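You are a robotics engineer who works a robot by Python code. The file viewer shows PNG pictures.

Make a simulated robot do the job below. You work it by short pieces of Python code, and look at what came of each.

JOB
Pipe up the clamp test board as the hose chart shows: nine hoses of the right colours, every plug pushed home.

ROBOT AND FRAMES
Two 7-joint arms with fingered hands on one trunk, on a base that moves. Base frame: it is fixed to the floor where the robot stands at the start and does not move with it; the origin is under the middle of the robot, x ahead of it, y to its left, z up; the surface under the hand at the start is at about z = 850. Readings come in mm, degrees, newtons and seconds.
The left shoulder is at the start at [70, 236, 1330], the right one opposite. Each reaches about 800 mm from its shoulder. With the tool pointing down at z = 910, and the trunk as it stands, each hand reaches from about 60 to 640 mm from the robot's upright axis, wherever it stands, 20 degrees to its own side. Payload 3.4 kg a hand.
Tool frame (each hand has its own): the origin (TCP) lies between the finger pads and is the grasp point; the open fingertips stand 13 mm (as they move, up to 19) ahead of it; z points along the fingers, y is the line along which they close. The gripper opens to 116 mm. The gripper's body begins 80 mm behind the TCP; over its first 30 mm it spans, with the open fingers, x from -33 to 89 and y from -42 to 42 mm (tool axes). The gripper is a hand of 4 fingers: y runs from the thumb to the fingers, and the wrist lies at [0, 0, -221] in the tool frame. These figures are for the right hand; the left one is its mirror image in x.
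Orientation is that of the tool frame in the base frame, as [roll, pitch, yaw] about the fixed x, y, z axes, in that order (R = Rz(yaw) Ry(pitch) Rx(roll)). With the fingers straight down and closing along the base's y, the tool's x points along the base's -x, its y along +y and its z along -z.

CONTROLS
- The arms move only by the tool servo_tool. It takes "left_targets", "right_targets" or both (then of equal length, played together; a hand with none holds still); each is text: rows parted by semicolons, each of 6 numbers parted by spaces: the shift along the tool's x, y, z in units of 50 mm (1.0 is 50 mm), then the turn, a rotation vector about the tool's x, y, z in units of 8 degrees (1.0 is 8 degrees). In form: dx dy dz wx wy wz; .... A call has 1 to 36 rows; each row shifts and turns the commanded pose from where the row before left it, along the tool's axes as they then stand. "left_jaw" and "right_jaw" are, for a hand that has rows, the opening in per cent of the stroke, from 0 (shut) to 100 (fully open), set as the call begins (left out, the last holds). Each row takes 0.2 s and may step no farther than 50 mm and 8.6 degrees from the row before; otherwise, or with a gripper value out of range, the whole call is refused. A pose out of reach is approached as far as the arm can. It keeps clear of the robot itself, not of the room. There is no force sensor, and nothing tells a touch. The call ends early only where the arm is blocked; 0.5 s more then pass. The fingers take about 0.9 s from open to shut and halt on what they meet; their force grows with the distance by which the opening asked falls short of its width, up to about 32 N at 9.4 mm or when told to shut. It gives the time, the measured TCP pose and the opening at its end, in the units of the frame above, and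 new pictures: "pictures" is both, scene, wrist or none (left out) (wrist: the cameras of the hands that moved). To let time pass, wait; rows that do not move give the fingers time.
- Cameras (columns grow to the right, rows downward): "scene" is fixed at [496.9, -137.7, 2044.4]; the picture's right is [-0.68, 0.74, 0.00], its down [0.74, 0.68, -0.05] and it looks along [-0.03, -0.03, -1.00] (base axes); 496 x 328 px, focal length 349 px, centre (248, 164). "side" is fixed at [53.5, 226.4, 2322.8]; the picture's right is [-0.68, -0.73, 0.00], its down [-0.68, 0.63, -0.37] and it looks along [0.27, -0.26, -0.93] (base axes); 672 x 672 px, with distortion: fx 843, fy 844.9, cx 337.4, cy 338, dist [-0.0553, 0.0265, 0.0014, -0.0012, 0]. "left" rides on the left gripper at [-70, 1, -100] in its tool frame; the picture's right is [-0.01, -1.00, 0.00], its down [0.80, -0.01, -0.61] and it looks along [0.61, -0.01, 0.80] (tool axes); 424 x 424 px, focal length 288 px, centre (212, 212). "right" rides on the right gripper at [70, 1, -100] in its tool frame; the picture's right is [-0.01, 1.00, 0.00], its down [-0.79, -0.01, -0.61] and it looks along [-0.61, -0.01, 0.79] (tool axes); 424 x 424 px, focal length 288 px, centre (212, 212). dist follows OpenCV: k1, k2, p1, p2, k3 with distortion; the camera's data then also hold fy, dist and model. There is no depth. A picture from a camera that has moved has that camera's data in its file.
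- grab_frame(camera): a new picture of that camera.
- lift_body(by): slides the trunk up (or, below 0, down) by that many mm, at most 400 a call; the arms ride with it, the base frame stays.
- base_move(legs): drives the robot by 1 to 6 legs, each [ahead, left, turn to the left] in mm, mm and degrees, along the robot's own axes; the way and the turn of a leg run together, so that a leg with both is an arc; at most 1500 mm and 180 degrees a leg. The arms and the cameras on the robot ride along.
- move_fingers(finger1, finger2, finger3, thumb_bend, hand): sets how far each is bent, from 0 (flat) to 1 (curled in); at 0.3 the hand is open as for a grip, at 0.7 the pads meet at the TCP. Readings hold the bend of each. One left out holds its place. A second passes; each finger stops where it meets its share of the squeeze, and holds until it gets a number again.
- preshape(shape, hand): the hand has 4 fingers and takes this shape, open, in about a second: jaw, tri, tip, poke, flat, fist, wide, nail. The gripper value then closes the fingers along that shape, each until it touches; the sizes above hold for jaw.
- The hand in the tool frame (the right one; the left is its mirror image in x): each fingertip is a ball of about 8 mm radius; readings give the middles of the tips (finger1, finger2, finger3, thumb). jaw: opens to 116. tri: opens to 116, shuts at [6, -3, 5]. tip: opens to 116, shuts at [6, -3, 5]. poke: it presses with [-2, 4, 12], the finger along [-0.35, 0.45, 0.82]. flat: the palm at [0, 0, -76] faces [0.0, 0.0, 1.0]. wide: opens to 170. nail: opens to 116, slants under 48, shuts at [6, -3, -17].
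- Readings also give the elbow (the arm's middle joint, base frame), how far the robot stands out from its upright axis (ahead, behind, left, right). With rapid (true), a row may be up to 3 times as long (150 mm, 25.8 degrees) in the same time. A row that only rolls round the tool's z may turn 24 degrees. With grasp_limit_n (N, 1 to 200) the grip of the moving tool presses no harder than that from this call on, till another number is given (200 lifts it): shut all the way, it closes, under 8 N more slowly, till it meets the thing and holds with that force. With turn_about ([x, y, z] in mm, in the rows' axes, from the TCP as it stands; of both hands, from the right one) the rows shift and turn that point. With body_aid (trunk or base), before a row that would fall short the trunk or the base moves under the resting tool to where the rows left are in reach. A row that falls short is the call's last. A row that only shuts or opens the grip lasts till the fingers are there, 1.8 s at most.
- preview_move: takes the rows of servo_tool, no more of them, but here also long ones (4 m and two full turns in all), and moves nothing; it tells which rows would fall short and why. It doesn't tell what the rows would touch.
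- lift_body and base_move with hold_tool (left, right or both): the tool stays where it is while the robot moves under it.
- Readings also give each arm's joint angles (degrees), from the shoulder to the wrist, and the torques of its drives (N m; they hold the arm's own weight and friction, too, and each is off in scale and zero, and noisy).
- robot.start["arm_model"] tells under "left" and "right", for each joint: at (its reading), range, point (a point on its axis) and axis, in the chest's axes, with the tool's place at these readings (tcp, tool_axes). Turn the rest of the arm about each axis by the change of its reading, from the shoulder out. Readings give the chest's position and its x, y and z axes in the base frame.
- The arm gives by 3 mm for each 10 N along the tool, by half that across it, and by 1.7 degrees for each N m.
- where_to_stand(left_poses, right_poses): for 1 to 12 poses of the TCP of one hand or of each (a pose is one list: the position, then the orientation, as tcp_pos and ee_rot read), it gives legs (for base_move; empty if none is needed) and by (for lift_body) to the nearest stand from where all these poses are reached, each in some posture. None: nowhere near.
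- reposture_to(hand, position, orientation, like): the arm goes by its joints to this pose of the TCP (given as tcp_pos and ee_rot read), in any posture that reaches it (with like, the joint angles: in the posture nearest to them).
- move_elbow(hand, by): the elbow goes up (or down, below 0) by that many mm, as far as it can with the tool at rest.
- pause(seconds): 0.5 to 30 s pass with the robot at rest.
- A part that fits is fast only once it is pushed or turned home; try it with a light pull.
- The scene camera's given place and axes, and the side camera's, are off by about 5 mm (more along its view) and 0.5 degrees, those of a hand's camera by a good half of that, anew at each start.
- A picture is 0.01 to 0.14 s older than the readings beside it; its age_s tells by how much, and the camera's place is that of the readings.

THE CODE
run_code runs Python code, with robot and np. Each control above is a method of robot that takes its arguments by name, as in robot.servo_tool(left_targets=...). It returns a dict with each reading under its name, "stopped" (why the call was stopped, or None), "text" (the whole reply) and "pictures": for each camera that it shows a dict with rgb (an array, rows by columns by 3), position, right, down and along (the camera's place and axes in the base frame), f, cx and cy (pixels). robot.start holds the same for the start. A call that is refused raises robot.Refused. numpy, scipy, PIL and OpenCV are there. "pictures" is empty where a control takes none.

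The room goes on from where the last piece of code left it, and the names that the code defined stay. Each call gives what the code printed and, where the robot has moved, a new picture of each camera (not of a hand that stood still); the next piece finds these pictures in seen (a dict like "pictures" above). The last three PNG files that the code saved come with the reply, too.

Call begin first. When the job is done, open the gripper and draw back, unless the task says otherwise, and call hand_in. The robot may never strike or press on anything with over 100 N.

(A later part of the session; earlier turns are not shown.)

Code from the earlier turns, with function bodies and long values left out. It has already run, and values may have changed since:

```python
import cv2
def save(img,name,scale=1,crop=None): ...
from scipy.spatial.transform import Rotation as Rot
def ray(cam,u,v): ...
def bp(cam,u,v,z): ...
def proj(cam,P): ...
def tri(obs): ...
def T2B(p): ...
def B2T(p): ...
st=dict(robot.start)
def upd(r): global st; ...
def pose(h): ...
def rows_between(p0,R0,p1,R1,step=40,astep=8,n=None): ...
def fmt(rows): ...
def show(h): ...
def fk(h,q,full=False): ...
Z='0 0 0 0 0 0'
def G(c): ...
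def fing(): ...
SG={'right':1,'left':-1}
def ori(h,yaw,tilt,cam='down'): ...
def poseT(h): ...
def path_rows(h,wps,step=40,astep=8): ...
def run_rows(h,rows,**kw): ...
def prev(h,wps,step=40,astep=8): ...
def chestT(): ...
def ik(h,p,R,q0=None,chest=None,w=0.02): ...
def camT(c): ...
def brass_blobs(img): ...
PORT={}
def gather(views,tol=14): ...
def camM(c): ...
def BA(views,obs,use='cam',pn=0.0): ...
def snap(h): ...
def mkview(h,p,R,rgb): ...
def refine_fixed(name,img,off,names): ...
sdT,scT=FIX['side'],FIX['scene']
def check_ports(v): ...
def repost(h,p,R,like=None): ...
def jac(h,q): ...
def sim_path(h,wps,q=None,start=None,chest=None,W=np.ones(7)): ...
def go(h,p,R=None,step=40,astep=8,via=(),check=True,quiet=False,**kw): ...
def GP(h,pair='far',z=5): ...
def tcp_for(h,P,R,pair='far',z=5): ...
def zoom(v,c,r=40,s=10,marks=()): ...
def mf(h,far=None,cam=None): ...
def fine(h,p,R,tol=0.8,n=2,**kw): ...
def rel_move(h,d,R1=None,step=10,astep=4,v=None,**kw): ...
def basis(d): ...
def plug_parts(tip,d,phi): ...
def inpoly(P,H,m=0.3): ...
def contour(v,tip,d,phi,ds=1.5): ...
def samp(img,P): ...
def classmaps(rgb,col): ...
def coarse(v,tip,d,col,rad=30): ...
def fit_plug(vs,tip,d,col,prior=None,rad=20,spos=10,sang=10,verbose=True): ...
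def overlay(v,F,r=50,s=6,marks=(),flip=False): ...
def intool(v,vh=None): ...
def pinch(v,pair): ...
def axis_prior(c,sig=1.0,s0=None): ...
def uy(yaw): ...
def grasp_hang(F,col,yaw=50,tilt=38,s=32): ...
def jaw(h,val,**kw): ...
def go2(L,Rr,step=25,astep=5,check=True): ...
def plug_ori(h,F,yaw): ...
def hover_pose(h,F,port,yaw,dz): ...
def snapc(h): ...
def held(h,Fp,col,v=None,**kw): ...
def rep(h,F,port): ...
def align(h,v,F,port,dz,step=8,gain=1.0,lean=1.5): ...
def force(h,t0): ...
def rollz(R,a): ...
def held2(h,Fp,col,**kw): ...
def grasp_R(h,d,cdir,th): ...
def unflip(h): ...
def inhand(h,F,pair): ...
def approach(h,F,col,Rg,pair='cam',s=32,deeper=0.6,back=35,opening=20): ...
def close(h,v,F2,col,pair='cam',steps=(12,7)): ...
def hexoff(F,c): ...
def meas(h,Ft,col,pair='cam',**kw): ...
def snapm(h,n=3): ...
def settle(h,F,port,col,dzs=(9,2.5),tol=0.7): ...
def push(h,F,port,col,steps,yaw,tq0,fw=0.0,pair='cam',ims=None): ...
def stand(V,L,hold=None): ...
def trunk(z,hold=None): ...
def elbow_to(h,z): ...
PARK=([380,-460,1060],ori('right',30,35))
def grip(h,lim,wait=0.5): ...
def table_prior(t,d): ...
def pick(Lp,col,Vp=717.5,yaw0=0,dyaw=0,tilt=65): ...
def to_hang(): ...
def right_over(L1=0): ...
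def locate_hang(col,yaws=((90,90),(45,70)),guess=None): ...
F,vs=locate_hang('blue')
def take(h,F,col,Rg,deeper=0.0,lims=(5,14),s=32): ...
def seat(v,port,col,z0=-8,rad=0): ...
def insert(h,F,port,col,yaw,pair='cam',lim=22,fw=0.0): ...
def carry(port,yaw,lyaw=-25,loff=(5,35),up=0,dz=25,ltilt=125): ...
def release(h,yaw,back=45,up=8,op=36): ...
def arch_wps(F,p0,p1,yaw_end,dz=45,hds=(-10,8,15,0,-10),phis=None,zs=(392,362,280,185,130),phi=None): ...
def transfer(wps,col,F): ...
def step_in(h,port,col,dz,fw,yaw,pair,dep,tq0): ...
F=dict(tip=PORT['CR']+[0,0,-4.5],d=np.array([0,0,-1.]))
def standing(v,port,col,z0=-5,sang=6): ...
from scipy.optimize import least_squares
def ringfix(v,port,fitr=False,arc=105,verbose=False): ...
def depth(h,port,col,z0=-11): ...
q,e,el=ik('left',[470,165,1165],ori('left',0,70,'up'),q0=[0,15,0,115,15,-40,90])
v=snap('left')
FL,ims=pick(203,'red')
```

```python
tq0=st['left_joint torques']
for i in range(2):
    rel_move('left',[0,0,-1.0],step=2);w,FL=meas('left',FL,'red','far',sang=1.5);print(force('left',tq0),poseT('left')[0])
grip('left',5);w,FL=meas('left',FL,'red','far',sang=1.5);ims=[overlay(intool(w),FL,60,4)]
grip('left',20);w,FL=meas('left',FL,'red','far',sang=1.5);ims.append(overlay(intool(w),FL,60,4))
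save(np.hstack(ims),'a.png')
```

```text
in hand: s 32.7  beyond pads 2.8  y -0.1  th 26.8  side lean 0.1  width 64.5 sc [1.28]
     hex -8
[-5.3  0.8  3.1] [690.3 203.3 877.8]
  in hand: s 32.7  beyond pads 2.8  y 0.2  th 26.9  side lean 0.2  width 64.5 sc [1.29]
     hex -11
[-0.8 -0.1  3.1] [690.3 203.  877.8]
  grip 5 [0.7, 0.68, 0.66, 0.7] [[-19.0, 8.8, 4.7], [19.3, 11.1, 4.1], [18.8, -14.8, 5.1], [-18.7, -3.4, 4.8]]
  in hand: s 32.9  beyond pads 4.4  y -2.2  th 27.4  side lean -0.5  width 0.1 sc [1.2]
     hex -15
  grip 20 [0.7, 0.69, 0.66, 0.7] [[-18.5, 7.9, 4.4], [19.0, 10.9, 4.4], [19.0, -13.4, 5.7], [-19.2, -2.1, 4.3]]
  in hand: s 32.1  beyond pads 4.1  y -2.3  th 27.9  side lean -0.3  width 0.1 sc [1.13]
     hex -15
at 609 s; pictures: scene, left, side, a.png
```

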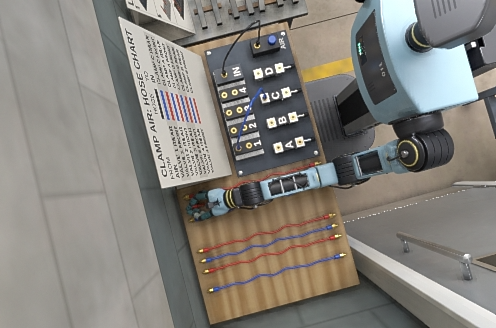

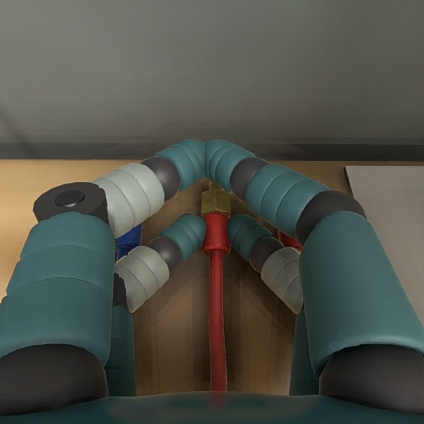

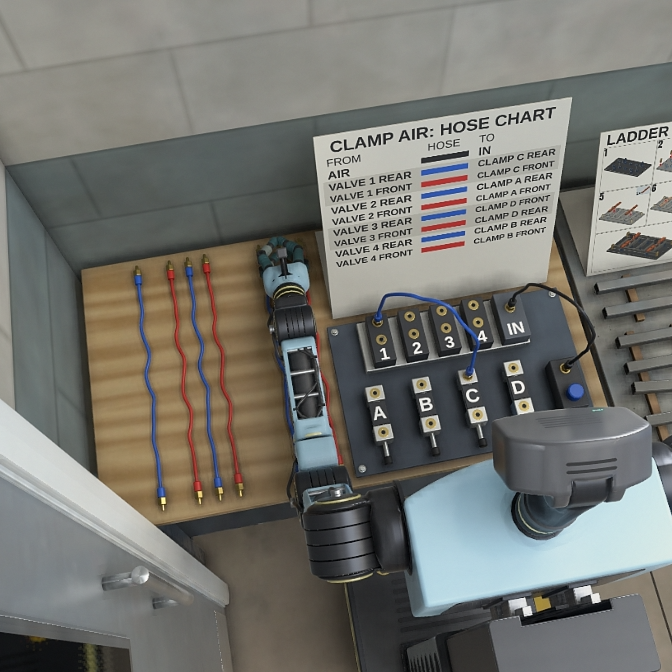

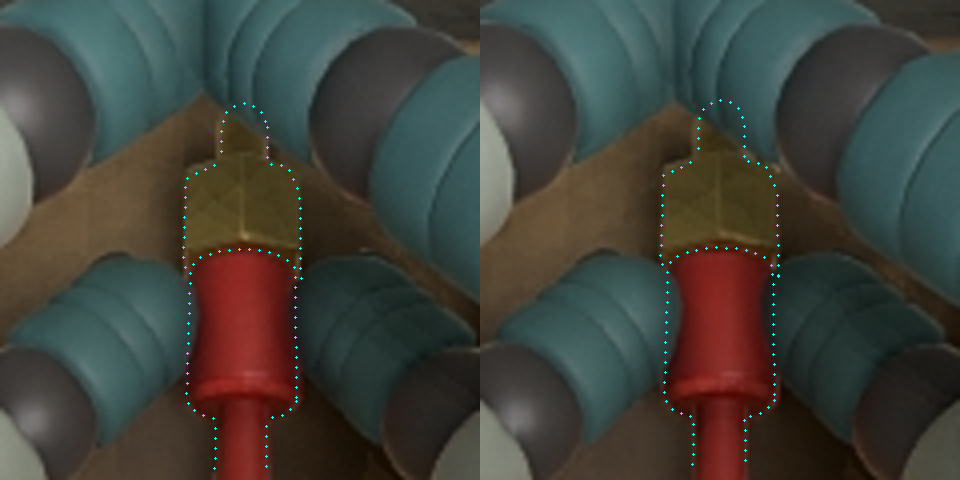

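```python
rel_move('left',[-3,0,30],step=8);mf('left',cam=0.5)
if st['left_bend'][0]>0.56: mf('left',cam=0.5)
w,FL=meas('left',FL,'red','far');ims=[overlay(intool(w),FL,60,4)]
to_hang()
w,FL=meas('left',FL,'red','far');ims.append(overlay(intool(w),FL,60,4));print(st['left_fingertips'])
save(np.hstack(ims),'a.png')
```

```text
fingers [0.58, 0.69, 0.66, 0.53] [[-19.4, 25.0, 4.5], [19.0, 10.9, 4.4], [19.2, -14.1, 5.4], [-19.4, -32.6, 4.8]]
  fingers [0.5, 0.69, 0.66, 0.5] [[-18.8, 37.2, 4.0], [19.0, 10.9, 4.4], [19.2, -14.1, 5.4], [-19.4, -36.5, 5.0]]
  in hand: s 32.6  beyond pads 5.0  y -2.1  th 28.5  side lean -0.2  width 58.2 sc [1.17]
     hex -14
left T [ 455.7  164.9 1490.1] x [0.64, -0.24, -0.73] z [0.69, -0.25, 0.68] w 58.5 q [-9.5, 21.1, 4.2, 143.5, 17.7, 2.0, 102.0] elb [  65.6  291.9 1157.4]
  in hand: s 31.3  beyond pads 0.9  y -1.3  th 26.7  side lean 0.8  width 58.5 sc [0.89]
     hex 2
[[-18.8, 37.2, 4.0], [19.0, 10.9, 4.4], [19.2, -14.1, 5.4], [-19.4, -36.5, 5.0]]
at 622 s; pictures: scene, left, side, a.png
```

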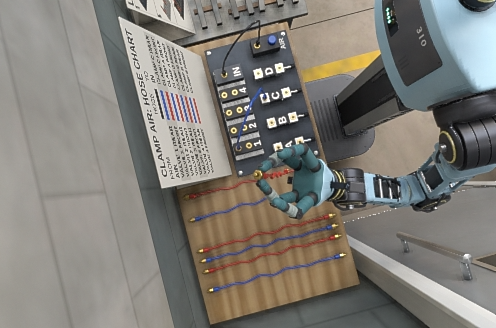

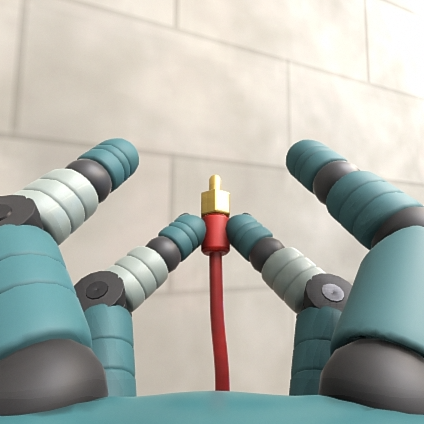

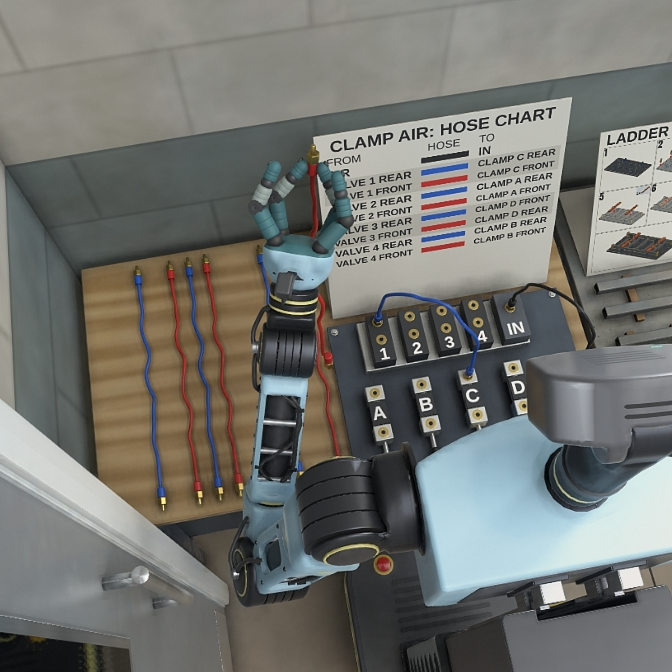

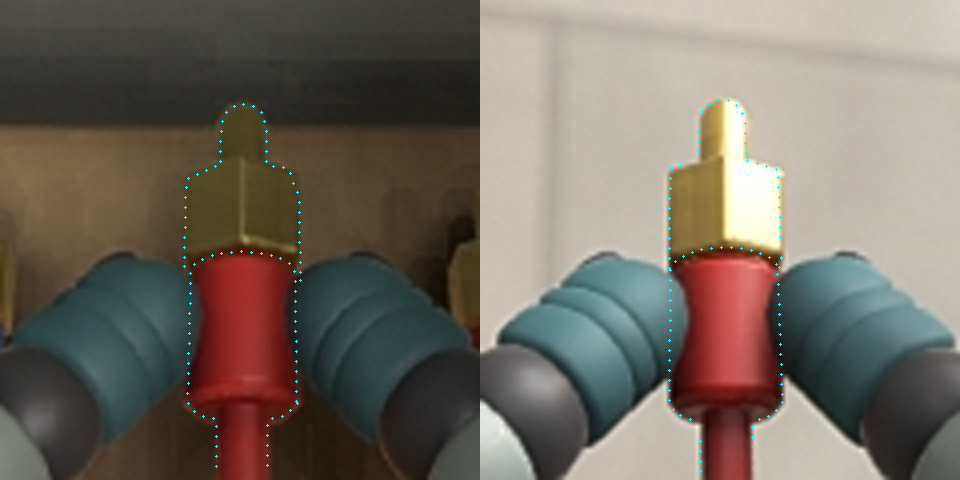

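```python
from scipy.optimize import minimize
from scipy.interpolate import CubicSpline
def elastica(a,b,n=24,Lh=400.):
    A=PORT[a]+[0,0,30.5];B=PORT[b]+[0,0,30.5];D=B-A;s=np.linalg.norm(D[:2]);u=np.r_[D[:2]/s,0];ds=Lh/n
    def pts(t): return np.vstack([[0,0],np.cumsum(np.c_[np.sin(t),np.cos(t)]*ds,0)])
    def f(t): 
        tt=np.r_[0,t,np.pi];w=np.ones(n+1);w[0]=w[-1]=1.4
        return np.r_[w*np.diff(tt),(pts(t)[-1]-[s,D[2]])*0.5]
    t=least_squares(f,np.linspace(0,np.pi,n)).x;q=pts(t)
    return A+q[:,:1]*u+q[:,1:]*np.array([0,0,1.])
HOSES=[('AIR','IN','black'),('V1R','CR','blue'),('V1F','CF','red'),('V2R','AR','blue'),('V2F','AF','red'),('V3F','DR','red'),('V3R','DF','blue'),('V4R','BR','blue'),('V4F','BF','red')]
ARCH={a:elastica(a,b) for a,b,c in HOSES}
print({a:int(ARCH[a][:,2].max()) for a in ARCH})
def hand_caps(h,op=5):
    C=[]
    for x in (19,-19):
        o=13 if x>0 else op
        for s in (1,-1):
            P=[(x,s*o,4),(x,s*(o+17),-16),(x,s*(o*0.5+36),-42),(x,s*33,-80)]
            for (p,q),r in zip(zip(P[:-1],P[1:]),(8,9,11)): C.append((p,q,r))
    for x in (-10,10):
        for y in (-19,19): C.append(((x,y,-95),(x,y,-110),24))
    C+=[((70,-8,-104),(70,8,-104),18),((30,0,-115),(70,0,-108),12),((0,0,-130),(0,0,-225),42)]
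    return [(np.array(p,float)*[SG[h],1,1],np.array(q,float)*[SG[h],1,1],r) for p,q,r in C]
def dense(c,k=4):
    t=np.linspace(0,len(c)-1,(len(c)-1)*k+1);return np.stack([np.interp(t,np.arange(len(c)),c[:,i]) for i in range(3)],1)
def clear(h,p,R,names,caps=None):
    out={}
    for n in names:
        c=ARCH[n];c=np.vstack([c[0]-[0,0,30],c,c[-1]-[0,0,30]]);X=(dense(c)-p)@R;best=(1e9,)
        for i,(a,b,r) in enumerate(caps or hand_caps(h)):
            t=np.clip((X-a)@(b-a)/((b-a)@(b-a)),0,1);d=np.linalg.norm(X-a-t[:,None]*(b-a),axis=1)-r-3;k=d.argmin()
            if d[k]<best[0]: best=(int(d[k]),i,int(dense(c)[k,2]))
        out[n]=best
    return out
def scan(h,port,names,yaws,th=37,pair='cam'):
    for y in yaws:
        R=ori(h,y,th);p=tcp_for(h,PORT[port]+[0,0,21],R,pair,4);print(port,y,clear(h,p,R,names))
scan('right','V1F',['V1R'],range(-30,100,10))
sv=G('side');im=sv['rgb'].copy();im=cv2.resize(im,None,fx=2,fy=2)
for n in ('AIR','V1R'):
    for q in ARCH[n]:
        u=proj(sdT,q);cv2.circle(im,(int(u[0]*2),int(u[1]*2)),2,(0,255,0),-1)
save(im,'a.png',1,(600,450,1344,950))
```

```text
{'AIR': 1096, 'V1R': 1083, 'V1F': 1075, 'V2R': 1091, 'V2F': 1083, 'V3F': 1094, 'V3R': 1072, 'V4R': 1086, 'V4F': 1078}
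V1F -30 {'V1R': (-3, 6, 961)}
V1F -20 {'V1R': (-4, 6, 957)}
V1F -10 {'V1R': (-6, 6, 953)}
V1F 0 {'V1R': (-4, 6, 953)}
V1F 10 {'V1R': (-6, 9, 953)}
V1F 20 {'V1R': (-5, 9, 957)}
V1F 30 {'V1R': (-4, 9, 961)}
V1F 40 {'V1R': (-5, 18, 1081)}
V1F 50 {'V1R': (-21, 18, 1081)}
V1F 60 {'V1R': (-36, 18, 1081)}
V1F 70 {'V1R': (-38, 18, 1082)}
V1F 80 {'V1R': (-25, 18, 1083)}
V1F 90 {'V1R': (-14, 18, 1082)}
at 626 s; pictures: a.png
```

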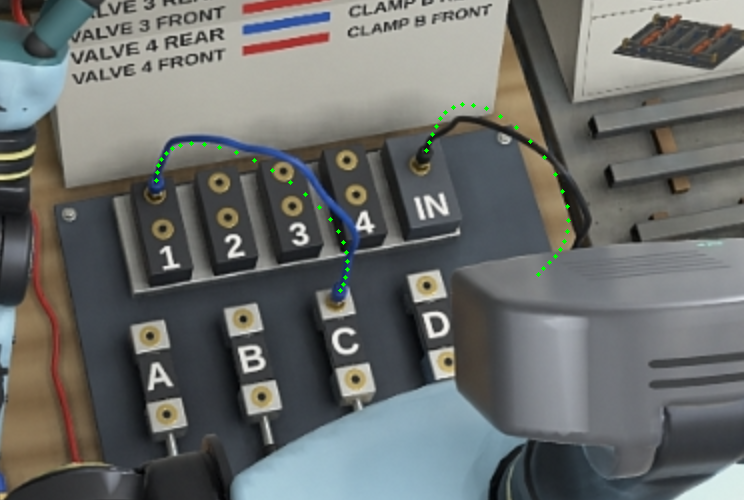

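```python
HANG=([455,165,1590],ori('left',-20,133,'up'))
go('left',*HANG,step=22);show('left')
go('right',[380,-400,1190],None);
def right_over(L1=0,z=1230):
    go('right',[440,L1,z],ori('right',65,38),via=[([470,-300,z-20],ori('right',40,35))],right_jaw=38,grasp_limit_n=200);show('right')
right_over();elbow_to('right',1300);show('right')
F,vs=locate_hang('red');show('right')
save(np.hstack([overlay(v,F,55,4,flip=True) for v in vs]),'a.png')
```

```text
Traceback (most recent call last):
  File "code103", line 2, in <module>
    go('left',*HANG,step=22);show('left')
    ~~^^^^^^^^^^^^^^^^^^^^^^
  File "code20", line 11, in go
    if 'would fall short' in t: raise RuntimeError(t.split('\n')[0])
                                ^^^^^^^^^^^^^^^^^^^^^^^^^^^^^^^^^^^^
RuntimeError: left hand would fall short: row 1, 2, 3 (row 1: joint 4 at its end (1 is at the shoulder); short by 7.0 mm and 0.0 degrees; the last pose is in reach with the trunk moved by -50.0 mm; with body_aid the robot looks for a place from which the rows are in reach)
at 629 s; pictures: scene, side
```

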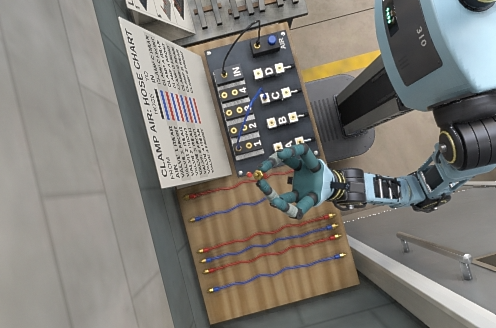

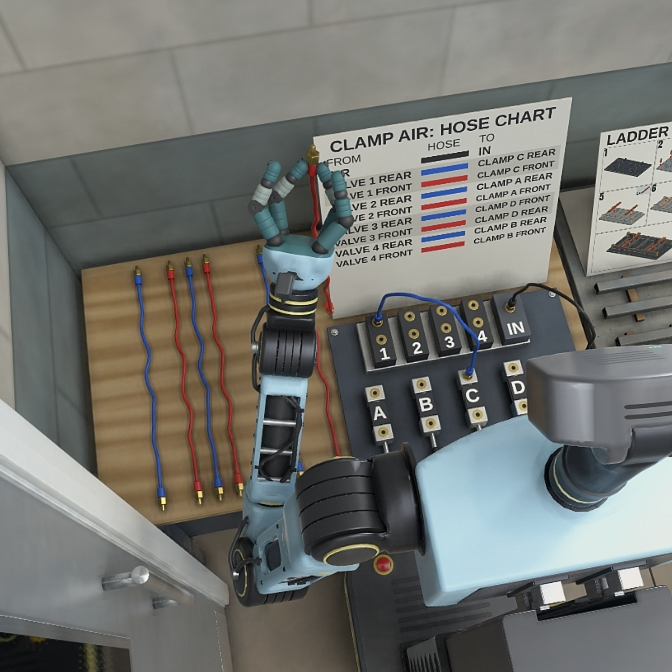

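```python
HANG=([477,165,1590],ori('left',-20,133,'up'))
go('left',*HANG,via=[([475,165,1520],None)],step=15);show('left')
go('right',[380,-400,1190],None);
def right_over(L1=0,z=1230):
    go('right',[450,L1,z],ori('right',65,38),via=[([470,-300,z-20],ori('right',40,35))],right_jaw=38,grasp_limit_n=200);show('right')
right_over();elbow_to('right',1300);show('right')
F,vs=locate_hang('red');show('right')
save(np.hstack([overlay(v,F,55,4,flip=True) for v in vs]),'a.png')
```

```text
left T [ 474.5  165.5 1589.5] x [0.64, -0.23, -0.73] z [0.69, -0.25, 0.68] w 58.7 q [16.0, 21.6, 3.3, 141.8, 16.9, -21.0, 108.4] elb [ 178.   293.  1178.5]
right T [ 452.6    0.6 1229.7] x [-0.33, -0.71, -0.62] z [0.27, 0.56, -0.78] w 42.9 q [48.0, 22.4, -49.9, 117.0, 55.8, -84.0, -84.6] elb [ 280.1 -367.6 1254. ]
right T [ 452.8    0.2 1229.9] x [-0.33, -0.71, -0.62] z [0.26, 0.56, -0.79] w 42.9 q [57.9, 28.7, -59.6, 117.0, 62.1, -75.8, -79.5] elb [ 295.4 -393.5 1298.2]
  left at [ 474.7  168.3 1587.8] chest [  11.4  -43.3 1414.8]
  left at [ 474.9  168.4 1587.9] chest [  11.1  -42.6 1414.1]
hang [ 477.   162.9 1126.6] [-1.8 -0.2  0.7] [0.028, 0.003, -1.0] [1.14, 1.16]
right T [ 438.   123.8 1180.3] x [-0.56, -0.56, -0.61] z [0.43, 0.44, -0.79] w 42.9 q [56.3, 2.1, -73.2, 101.9, 32.8, -80.6, -48.7] elb [ 307.2 -266.4 1270.6]
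at 651 s; pictures: scene, right, left, side, a.png
```

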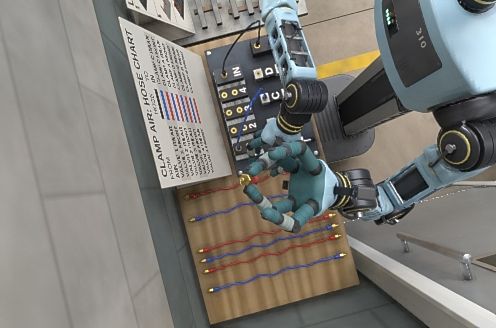

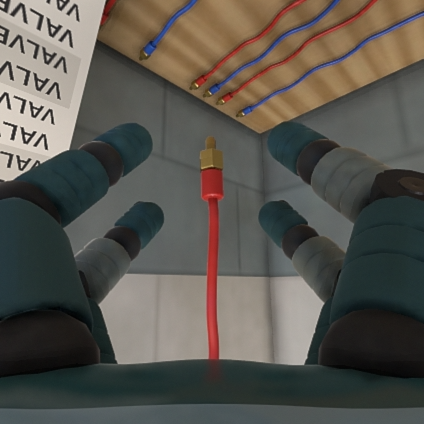

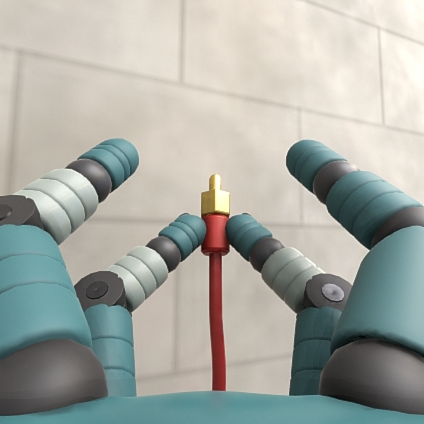

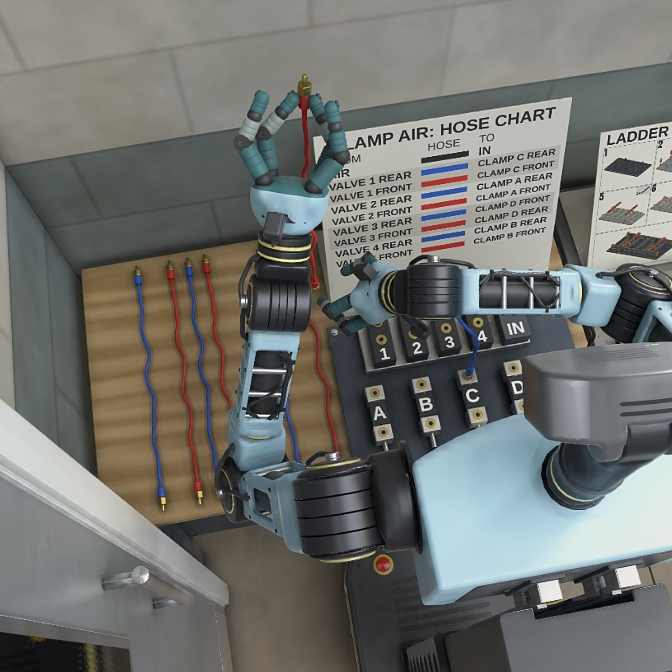

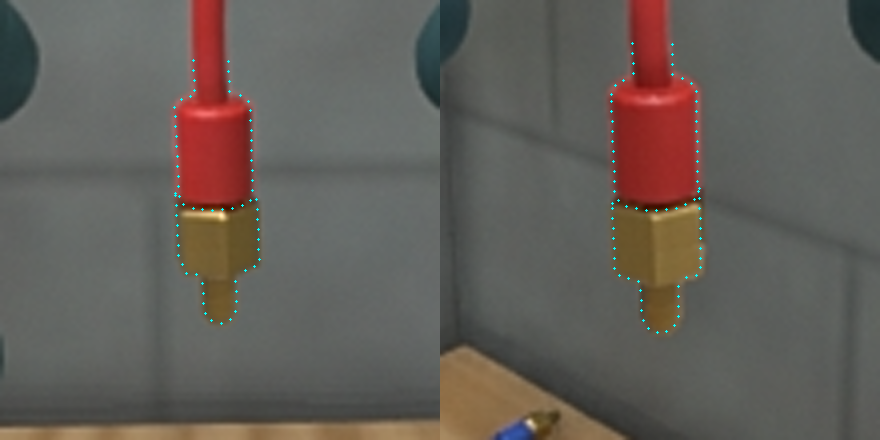

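```python
FR,ims=take('right',F,'red',grasp_R('right',F['d'],-uy(40),42))
save(np.hstack(ims),'a.png');show('right')
```

```text
offset along 0.8 toward cam 0.8 y -0.9 [1.15]
  offset along -0.1 toward cam 0.4 y -0.6 [1.16]
  in hand: s 32.1  beyond pads -1.4  y -0.7  th 41.1  side lean -0.1  width 22.6 sc [1.18]
     hex -7
  grip 5 [0.66, 0.71, 0.71, 0.67] [[18.5, 12.8, 5.5], [-19.5, 5.7, 4.2], [-18.9, -5.9, 3.6], [18.2, -11.7, 4.0]]
  in hand: s 32.3  beyond pads -0.2  y -0.3  th 41.5  side lean -1.1  width 6.5 sc [1.13]
     hex 5
  grip 14 [0.67, 0.71, 0.72, 0.67] [[19.3, 12.8, 3.7], [-19.5, 5.1, 3.7], [-18.7, -4.9, 2.7], [18.1, -10.4, 4.0]]
  in hand: s 32.7  beyond pads 0.6  y 0.2  th 41.1  side lean -0.6  width 5.6 sc [1.11]
     hex -8
right T [ 483.2  169.8 1175.7] x [-0.55, -0.47, -0.69] z [0.54, 0.43, -0.72] w 5.6 q [57.5, -7.2, -75.1, 86.0, 24.4, -72.9, -45.3] elb [ 305.2 -222.5 1277.9]
at 658 s; pictures: scene, right, side, a.png
```

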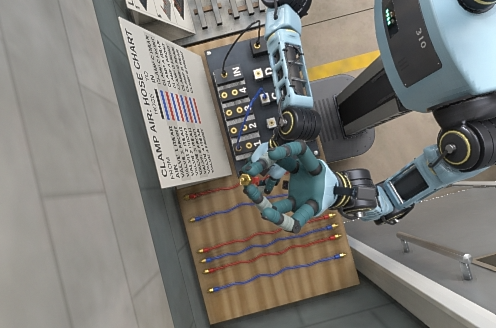

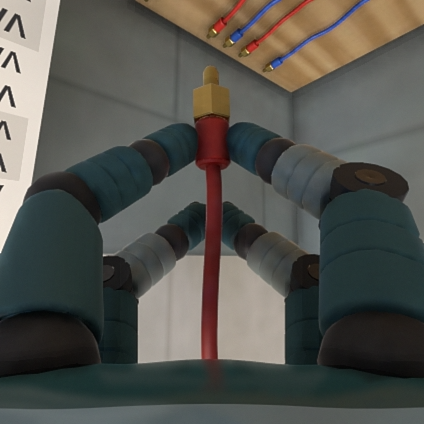

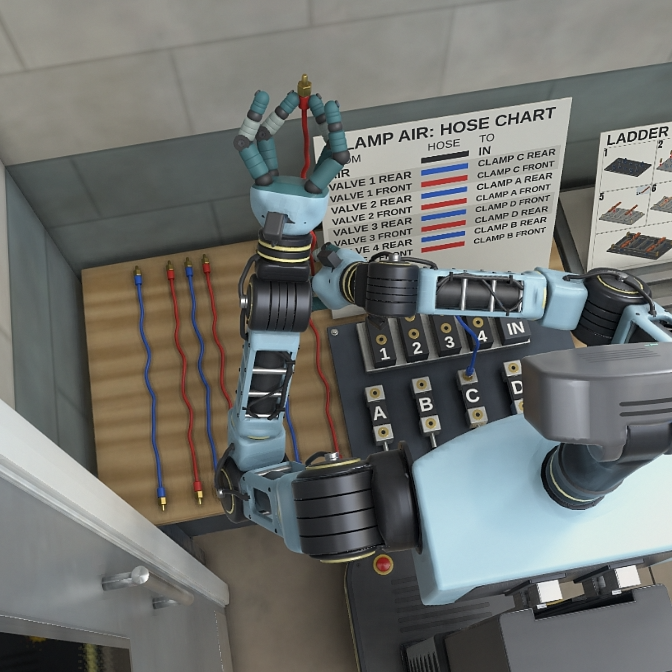

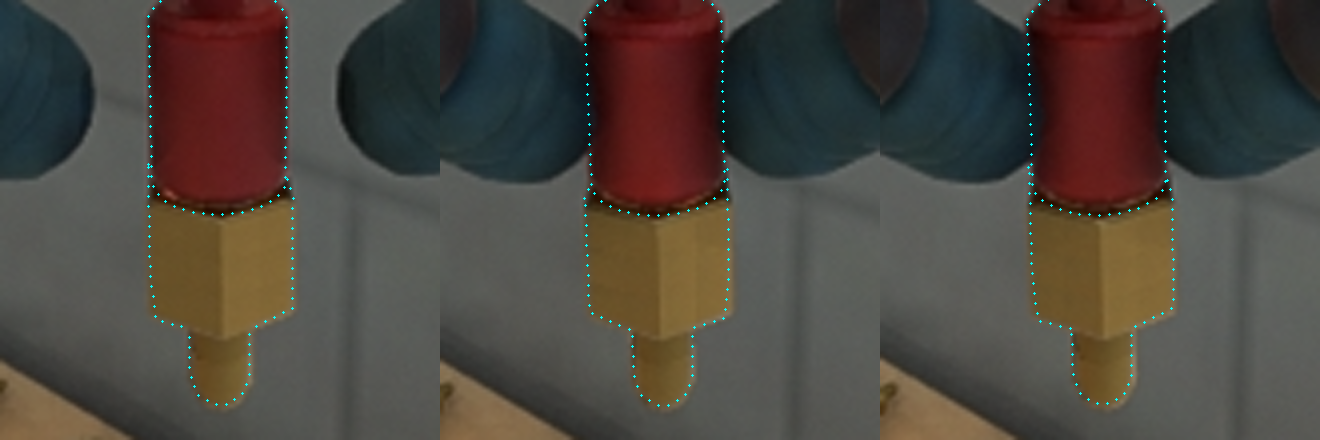

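```python
def path_clear(h,wps,names,start=None,caps=None):
    p,R=poseT(h) if start is None else start;res=[]
    for p1,R1 in wps:
        p1=np.array(p1,float);R1=R if R1 is None else R1;rv=Rot.from_matrix(R.T@R1).as_rotvec();n=int(max(2,np.linalg.norm(p1-p)/10));best=(999,)
        for i in range(1,n+1):
            c=clear(h,p+(p1-p)*i/n,R@Rot.from_rotvec(rv*i/n).as_matrix(),names,caps);k=min(c,key=lambda k:c[k][0])
            if c[k][0]<best[0]: best=c[k]+(k,round(i/n,2))
        res.append(best);p,R=p1,R1
    return res
def carry_wps(port,yaw,offs,lyaw=-25,loff=(5,35),ltilt=125,lz=365):
    "offs: (back along heading, to the hand's left, tip height over the port)"
    Rw=[];Lw=[]
    for o in offs:
        y=yaw if len(o)<4 else o[3]
        p,R=hover_pose('right',FR,port,y,o[2]);p=p-o[0]*uy(y)+o[1]*uy(y+90);Rw.append((p,R))
        Lw.append((p+[loff[0],loff[1],lz+(20 if o[2]>100 else 0)],ori('left',lyaw,ltilt,'up')))
    return Lw,Rw
for yaw in (20,28,35):
    Lw,Rw=carry_wps('V1F',yaw,[(10,45,200),(15,35,70),(12,8,25),(0,0,12)])
    print(yaw,path_clear('right',Rw,['V1R','AIR']))
print(prev('left',Lw));print(prev('right',Rw))
```

```text
20 [(85, 4, 1080, 'V1R', 1.0), (16, 11, 1065, 'V1R', 1.0), (8, 11, 1060, 'V1R', 0.4), (-4, 9, 982, 'V1R', 1.0)]
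28 [(83, 4, 1080, 'V1R', 1.0), (14, 11, 1065, 'V1R', 1.0), (5, 11, 1060, 'V1R', 0.4), (-3, 9, 986, 'V1R', 1.0)]
35 [(81, 4, 1080, 'V1R', 1.0), (12, 11, 1065, 'V1R', 1.0), (2, 11, 1060, 'V1R', 0.4), (-3, 9, 990, 'V1R', 1.0)]
left hand would fall short: row 1, 2, 8, 9 (row 1: joint 4 at its end (1 is at the shoulder); short by 20.0 mm and 3.0 degrees; the last pose is in reach with the trunk moved by -150.0 mm; with body_aid the robot looks for a place from which the rows are in reach)
left fingertips at the last pose, as now bent (base frame): [[475.0, -161.0, 1355.0], [464.0, -194.0, 1324.0], [445.0, -206.0, 1324.0], [413.0, -201.0, 1355.0]]
every row is in reach
right fingertips at the last pose, as now bent (base frame): [[413.0, -197.0, 953.0], [441.0, -204.0, 979.0], [442.0, -214.0, 979.0], [415.0, -221.0, 954.0]]
at 658 s; pictures: scene, side
```

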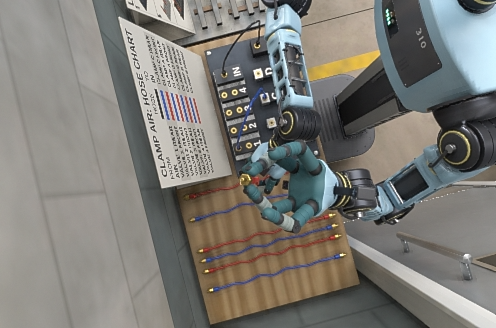

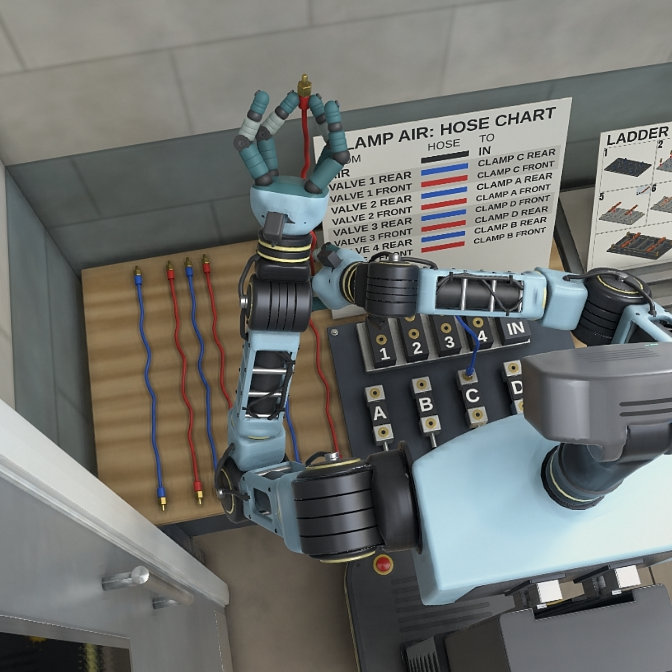

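```python
def carry_wps(port,yaw,offs,lyaw=-25,loff=35,ltilt=125,lz=365,Vmin=497):
    Rw=[];Lw=[]
    for o in offs:
        y=yaw if len(o)<4 else o[3]
        p,R=hover_pose('right',FR,port,y,o[2]);p=p-o[0]*uy(y)+o[1]*uy(y+90);Rw.append((p,R))
        Lw.append((np.array([max(Vmin,p[0]+5),p[1]+loff,p[2]+lz+(15 if o[2]>100 else 0)]),ori('left',lyaw,ltilt,'up')))
    return Lw,Rw
Lw,Rw=carry_wps('V1F',30,[(10,45,200),(15,35,70),(12,8,28)])
print(prev('left',Lw)[:200])
go2(Lw,Rw,step=18);show('left');show('right')
v,FR=held('right',FR,'red');rep('right',FR,'V1F');inhand('right',FR,'cam')
save(v['rgb'],'a.png',2)
```

```text
left hand would fall short: row 6, 7, 8 (row 6: the arm would meet the other arm; short by 8.0 mm and 0.0 degrees; the last pose is in reach with the trunk moved by -100.0 mm; with body_aid the robot 
left T [ 499.7   90.9 1353.4] x [0.52, -0.24, -0.82] z [0.74, -0.35, 0.57] w 58.7 q [-11.4, 18.4, -12.7, 125.6, 7.6, 16.0, 99.1] elb [  58.2  272.5 1152.7]
right T [457.5  57.6 985.1] x [-0.66, -0.37, -0.66] z [0.56, 0.34, -0.75] w 5.5 q [40.7, 11.6, -86.3, 89.8, 6.8, -58.3, -28.9] elb [ 255.7 -308.3 1209.1]
  tip-port [-14.1   1.2  27.5] lean [ 0.4 -1.4] tool [39.9 -0.7 28.4] th 41.3 w 5.5
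  in hand: s 31.9  beyond pads -0.3  y -0.7  th 41.3  side lean -2.3  width 5.5 sc [1.09]
at 663 s; pictures: scene, right, left, side, a.png
```

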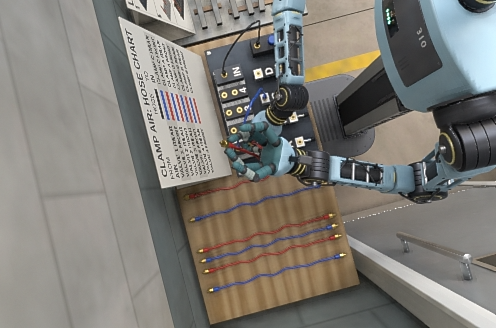

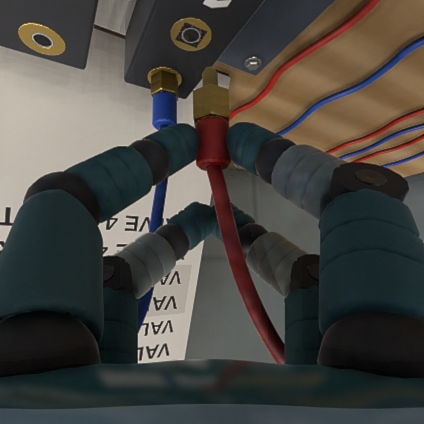

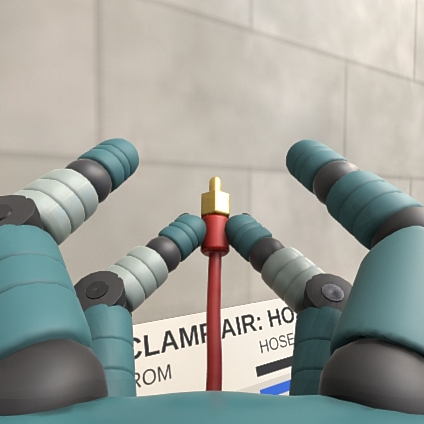

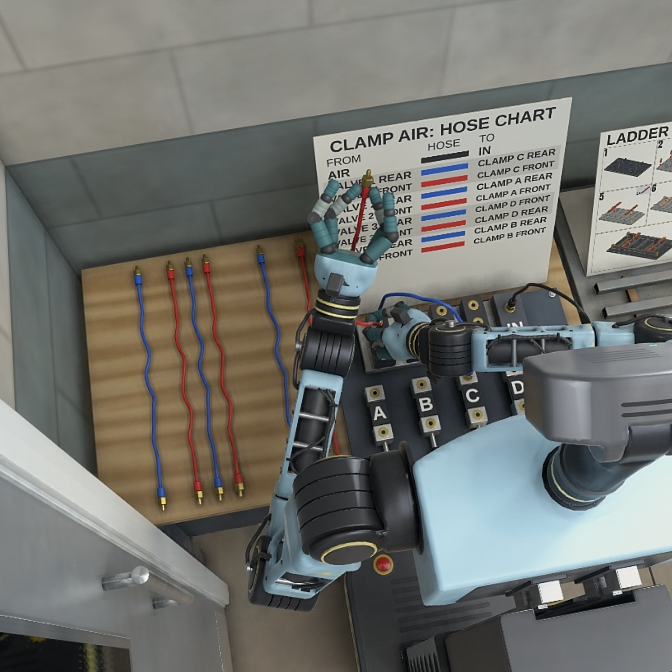

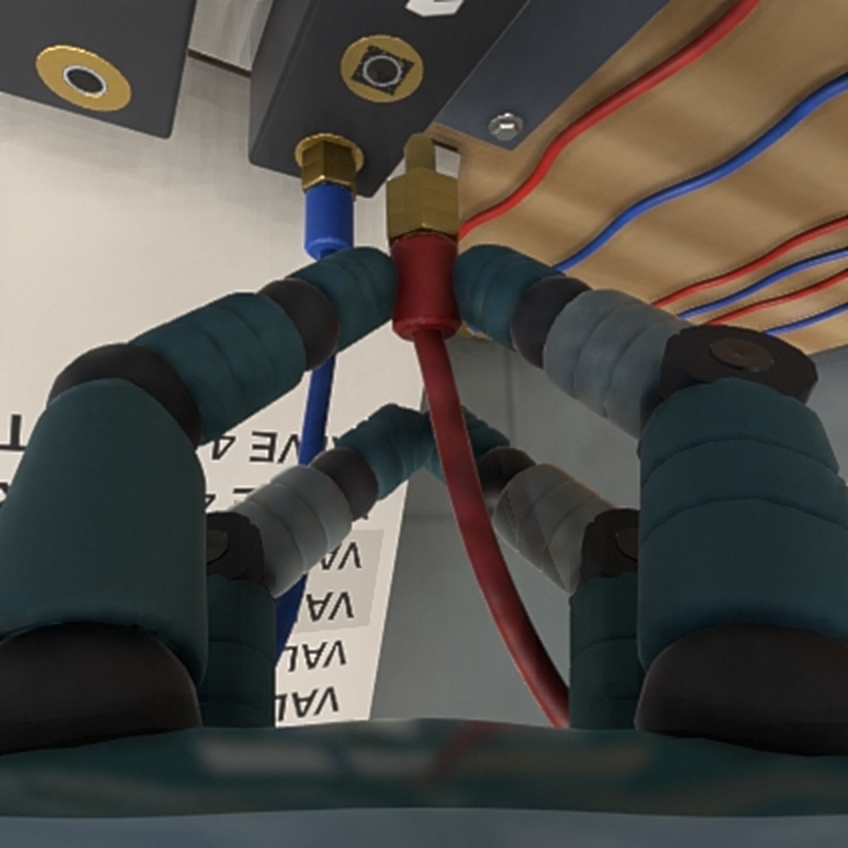

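```python
def snapr(h,port):
    v=snap(h);w,off=ringfix(v,port)
    if off is None or np.linalg.norm(off)>4.5:
        w=snapc(h);w['ring']=None
    else: w['ring']=off
    return w
def settle2(h,F,port,col,dzs=(9,2.5),tol=0.6):
    v,F=held(h,F,col)
    for dz in dzs:
        for i in range(4):
            align(h,v,F,port,dz,gain=0.9);v=snapr(h,port);v,F=held(h,F,col,v=v);print('  ring',v['ring'],end='');rep(h,F,port)
            if np.linalg.norm((F['wt']-PORT[port])[:2])<(tol if dz==dzs[-1] else 1.8): break
    return v,F
def step_in(h,port,col,dz,fw,yaw,pair,dep,tq0):
    if dz or fw: rel_move(h,np.array([0,0,-dz])+fw*uy(yaw),step=2)
    v=snapr(h,port);Fs,dep=seat(v,port,col,-min(dep+dz,11))
    Ft=dict(tip=v['R'].T@(Fs['tip']-v['p']),d=v['R'].T@Fs['d'],sc=[]);f=force(h,tq0);t=st[h+'_fingertips']
    print('  depth %.1f'%dep,'F',f,'gap %.1f'%(t[1][1]-t[2][1] if pair=='far' else t[0][1]-t[3][1]),'' if v['ring'] is not None else 'NORING',end='');s_,o=inhand(h,Ft,pair)
    return dep,o,f,overlay(v,Fs,55,4,[proj(v,PORT[port])],flip=True)
def press(h,port,col,yaw,dep,tq0,lim=22,pair='cam',n=10):
    upd(robot.servo_tool(**{h+'_targets':Z},grasp_limit_n=lim));ims=[];done=0
    for i in range(n):
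        dep,o,f,im=step_in(h,port,col,2.5,0,yaw,pair,dep,tq0);ims.append(im)
        if dep>9.0: done+=1
        if done>=2 or abs(o)>6 or np.linalg.norm(f)>27: break
    return dep,ims
def insert2(h,F,port,col,yaw):
    global tq0
    v,F=settle2(h,F,port,col);inhand(h,F,'cam');ims=[overlay(intool(v),F,55,4,[proj(v,PORT[port])],flip=True)]
    tq0=st[h+'_joint torques'];dep=-(F['wt']-PORT[port])[2]
    for i in range(2): dep,o,f,im=step_in(h,port,col,3.3,0,yaw,'cam',dep,tq0)
    ims.append(im)
    if dep<1.5 and f[2]>4: print('NOT IN');return dep,ims
    dep,i2=press(h,port,col,yaw,dep,tq0);return dep,ims+i2[-2:]
print('V1R',depth('right','V1R','blue')[0])
rel_move('left',[0,0,-12])
dep,ims=insert2('right',FR,'V1F','red',30)
save(np.hstack(ims),'a.png')
```

```text
V1R 11.097128146807108
  ring [ 0.8 -0.4]  tip-port [-2.1  0.3  8.7] lean [0.4 0. ] tool [39.7 -0.8 28.6] th 41.0 w 5.5
  ring [-0.2 -0. ]  tip-port [-0.  -0.1  8.3] lean [ 0.1 -0.1] tool [39.8 -0.8 28.6] th 41.2 w 5.5
  ring [-0.1 -0.7]  tip-port [0.6 0.4 2.8] lean [0.  0.4] tool [39.7 -0.4 28.6] th 41.1 w 5.5
  ring [-0.1 -0.7]  tip-port [0.4 0.2 2.7] lean [-0.2  0.2] tool [39.9 -0.5 28.4] th 41.4 w 5.5
  in hand: s 31.9  beyond pads -0.3  y -0.5  th 41.4  side lean -2.0  width 5.5 sc [1.13]
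  depth 0.2 F [-1.7 -2.   3. ] gap 22.8   in hand: s 32.3  beyond pads 0.4  y -0.5  th 41.2  side lean -2.0  width 5.5 sc []
  depth 3.1 F [-2.  -1.5  4.2] gap 23.4   in hand: s 31.9  beyond pads -0.3  y -0.2  th 41.6  side lean -1.8  width 5.0 sc []
  depth 4.0 F [-1.  -0.2  4.7] gap 22.2   in hand: s 31.2  beyond pads 0.6  y -0.1  th 41.7  side lean -2.0  width 5.4 sc []
  depth 5.4 F [ 0.  -1.   6.6] gap 20.5   in hand: s 31.0  beyond pads 0.1  y -0.1  th 41.8  side lean -2.5  width 5.5 sc []
  depth 6.3 F [1.7 1.2 7.6] gap 20.5   in hand: s 30.8  beyond pads -0.1  y -0.2  th 42.0  side lean -3.0  width 5.6 sc []
  depth 7.5 F [ 1.6 -0.8 11.7] gap 20.5   in hand: s 30.6  beyond pads 0.4  y -0.6  th 41.6  side lean -3.8  width 6.2 sc []
  depth 10.4 F [-0.8 -2.3 12.2] gap 20.5   in hand: s 30.6  beyond pads 0.4  y -0.1  th 41.6  side lean -3.3  width 6.1 sc []
  depth 11.6 F [ 0.8 -1.9 12.9] gap 20.5   in hand: s 30.4  beyond pads 0.6  y -0.4  th 41.6  side lean -3.5  width 6.4 sc []
at 674 s; pictures: scene, right, left, side, a.png
```

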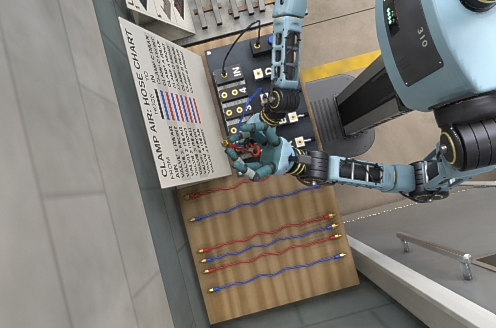

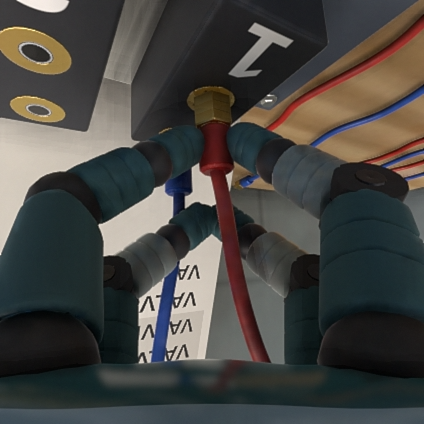

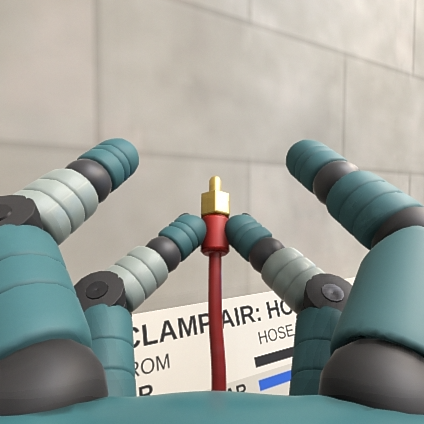

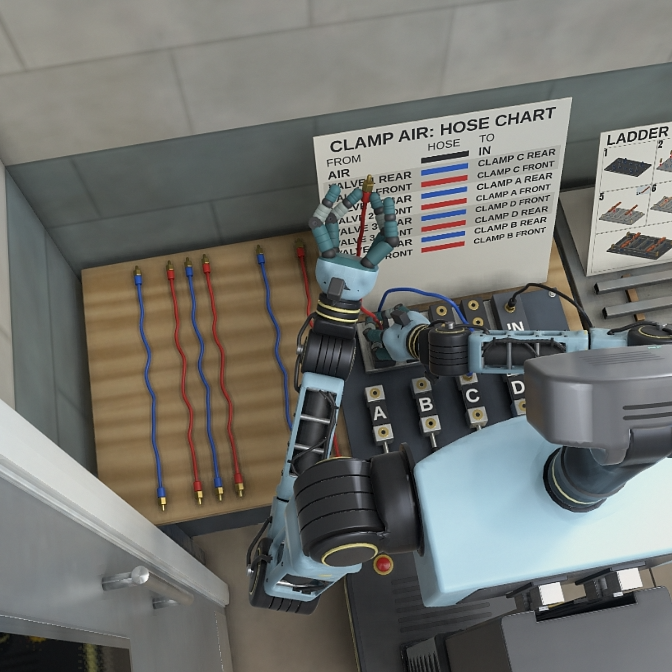

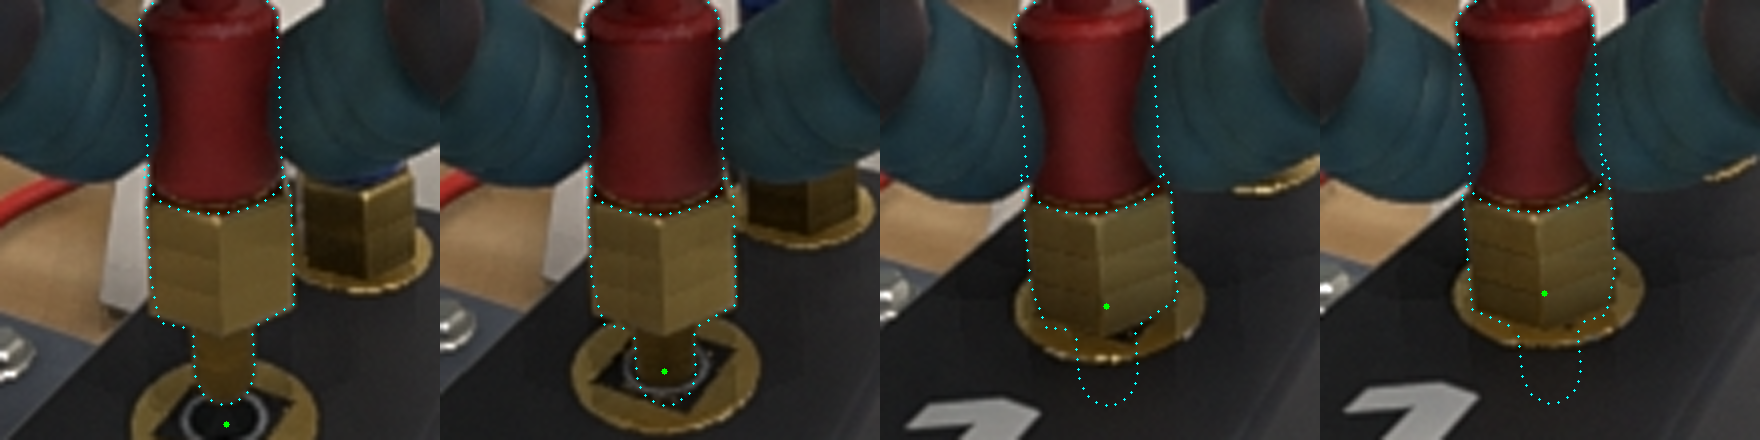

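```python
ims=[]
for dz in (2.5,-4,-3,-2.5,-2.0,2.5):
    dep,o,f,im=step_in('right','V1F','red',dz,0,30,'cam',11-dz,tq0);ims.append(im)
save(np.hstack([ims[0],ims[2],ims[4],ims[5]]),'a.png')
```

```text
depth 11.7 F [ 4.5  0.9 14. ] gap 20.5   in hand: s 29.4  beyond pads 0.3  y -0.4  th 41.8  side lean -3.4  width 6.5 sc []
  depth 11.6 F [-0.7 -1.5 11.3] gap 20.5   in hand: s 29.9  beyond pads 0.5  y -0.2  th 41.7  side lean -3.2  width 6.5 sc []
  depth 11.7 F [0.4 1.7 2. ] gap 20.5   in hand: s 30.5  beyond pads 0.5  y -0.1  th 41.4  side lean -3.0  width 6.5 sc []
  depth 11.7 F [-2.8 -1.6  0.4] gap 23.1   in hand: s 31.5  beyond pads 0.9  y -0.2  th 41.6  side lean -2.7  width 4.4 sc []
  depth 11.2 F [-4.1 -1.4 -4.5] gap 23.1   in hand: s 32.0  beyond pads 1.1  y -0.1  th 41.4  side lean -2.4  width 4.4 sc []
  depth 11.2 F [-1.8 -1.4 -0.2] gap 22.1   in hand: s 30.5  beyond pads 1.0  y -0.1  th 41.8  side lean -2.1  width 5.0 sc []
at 678 s; pictures: scene, side, a.png
```

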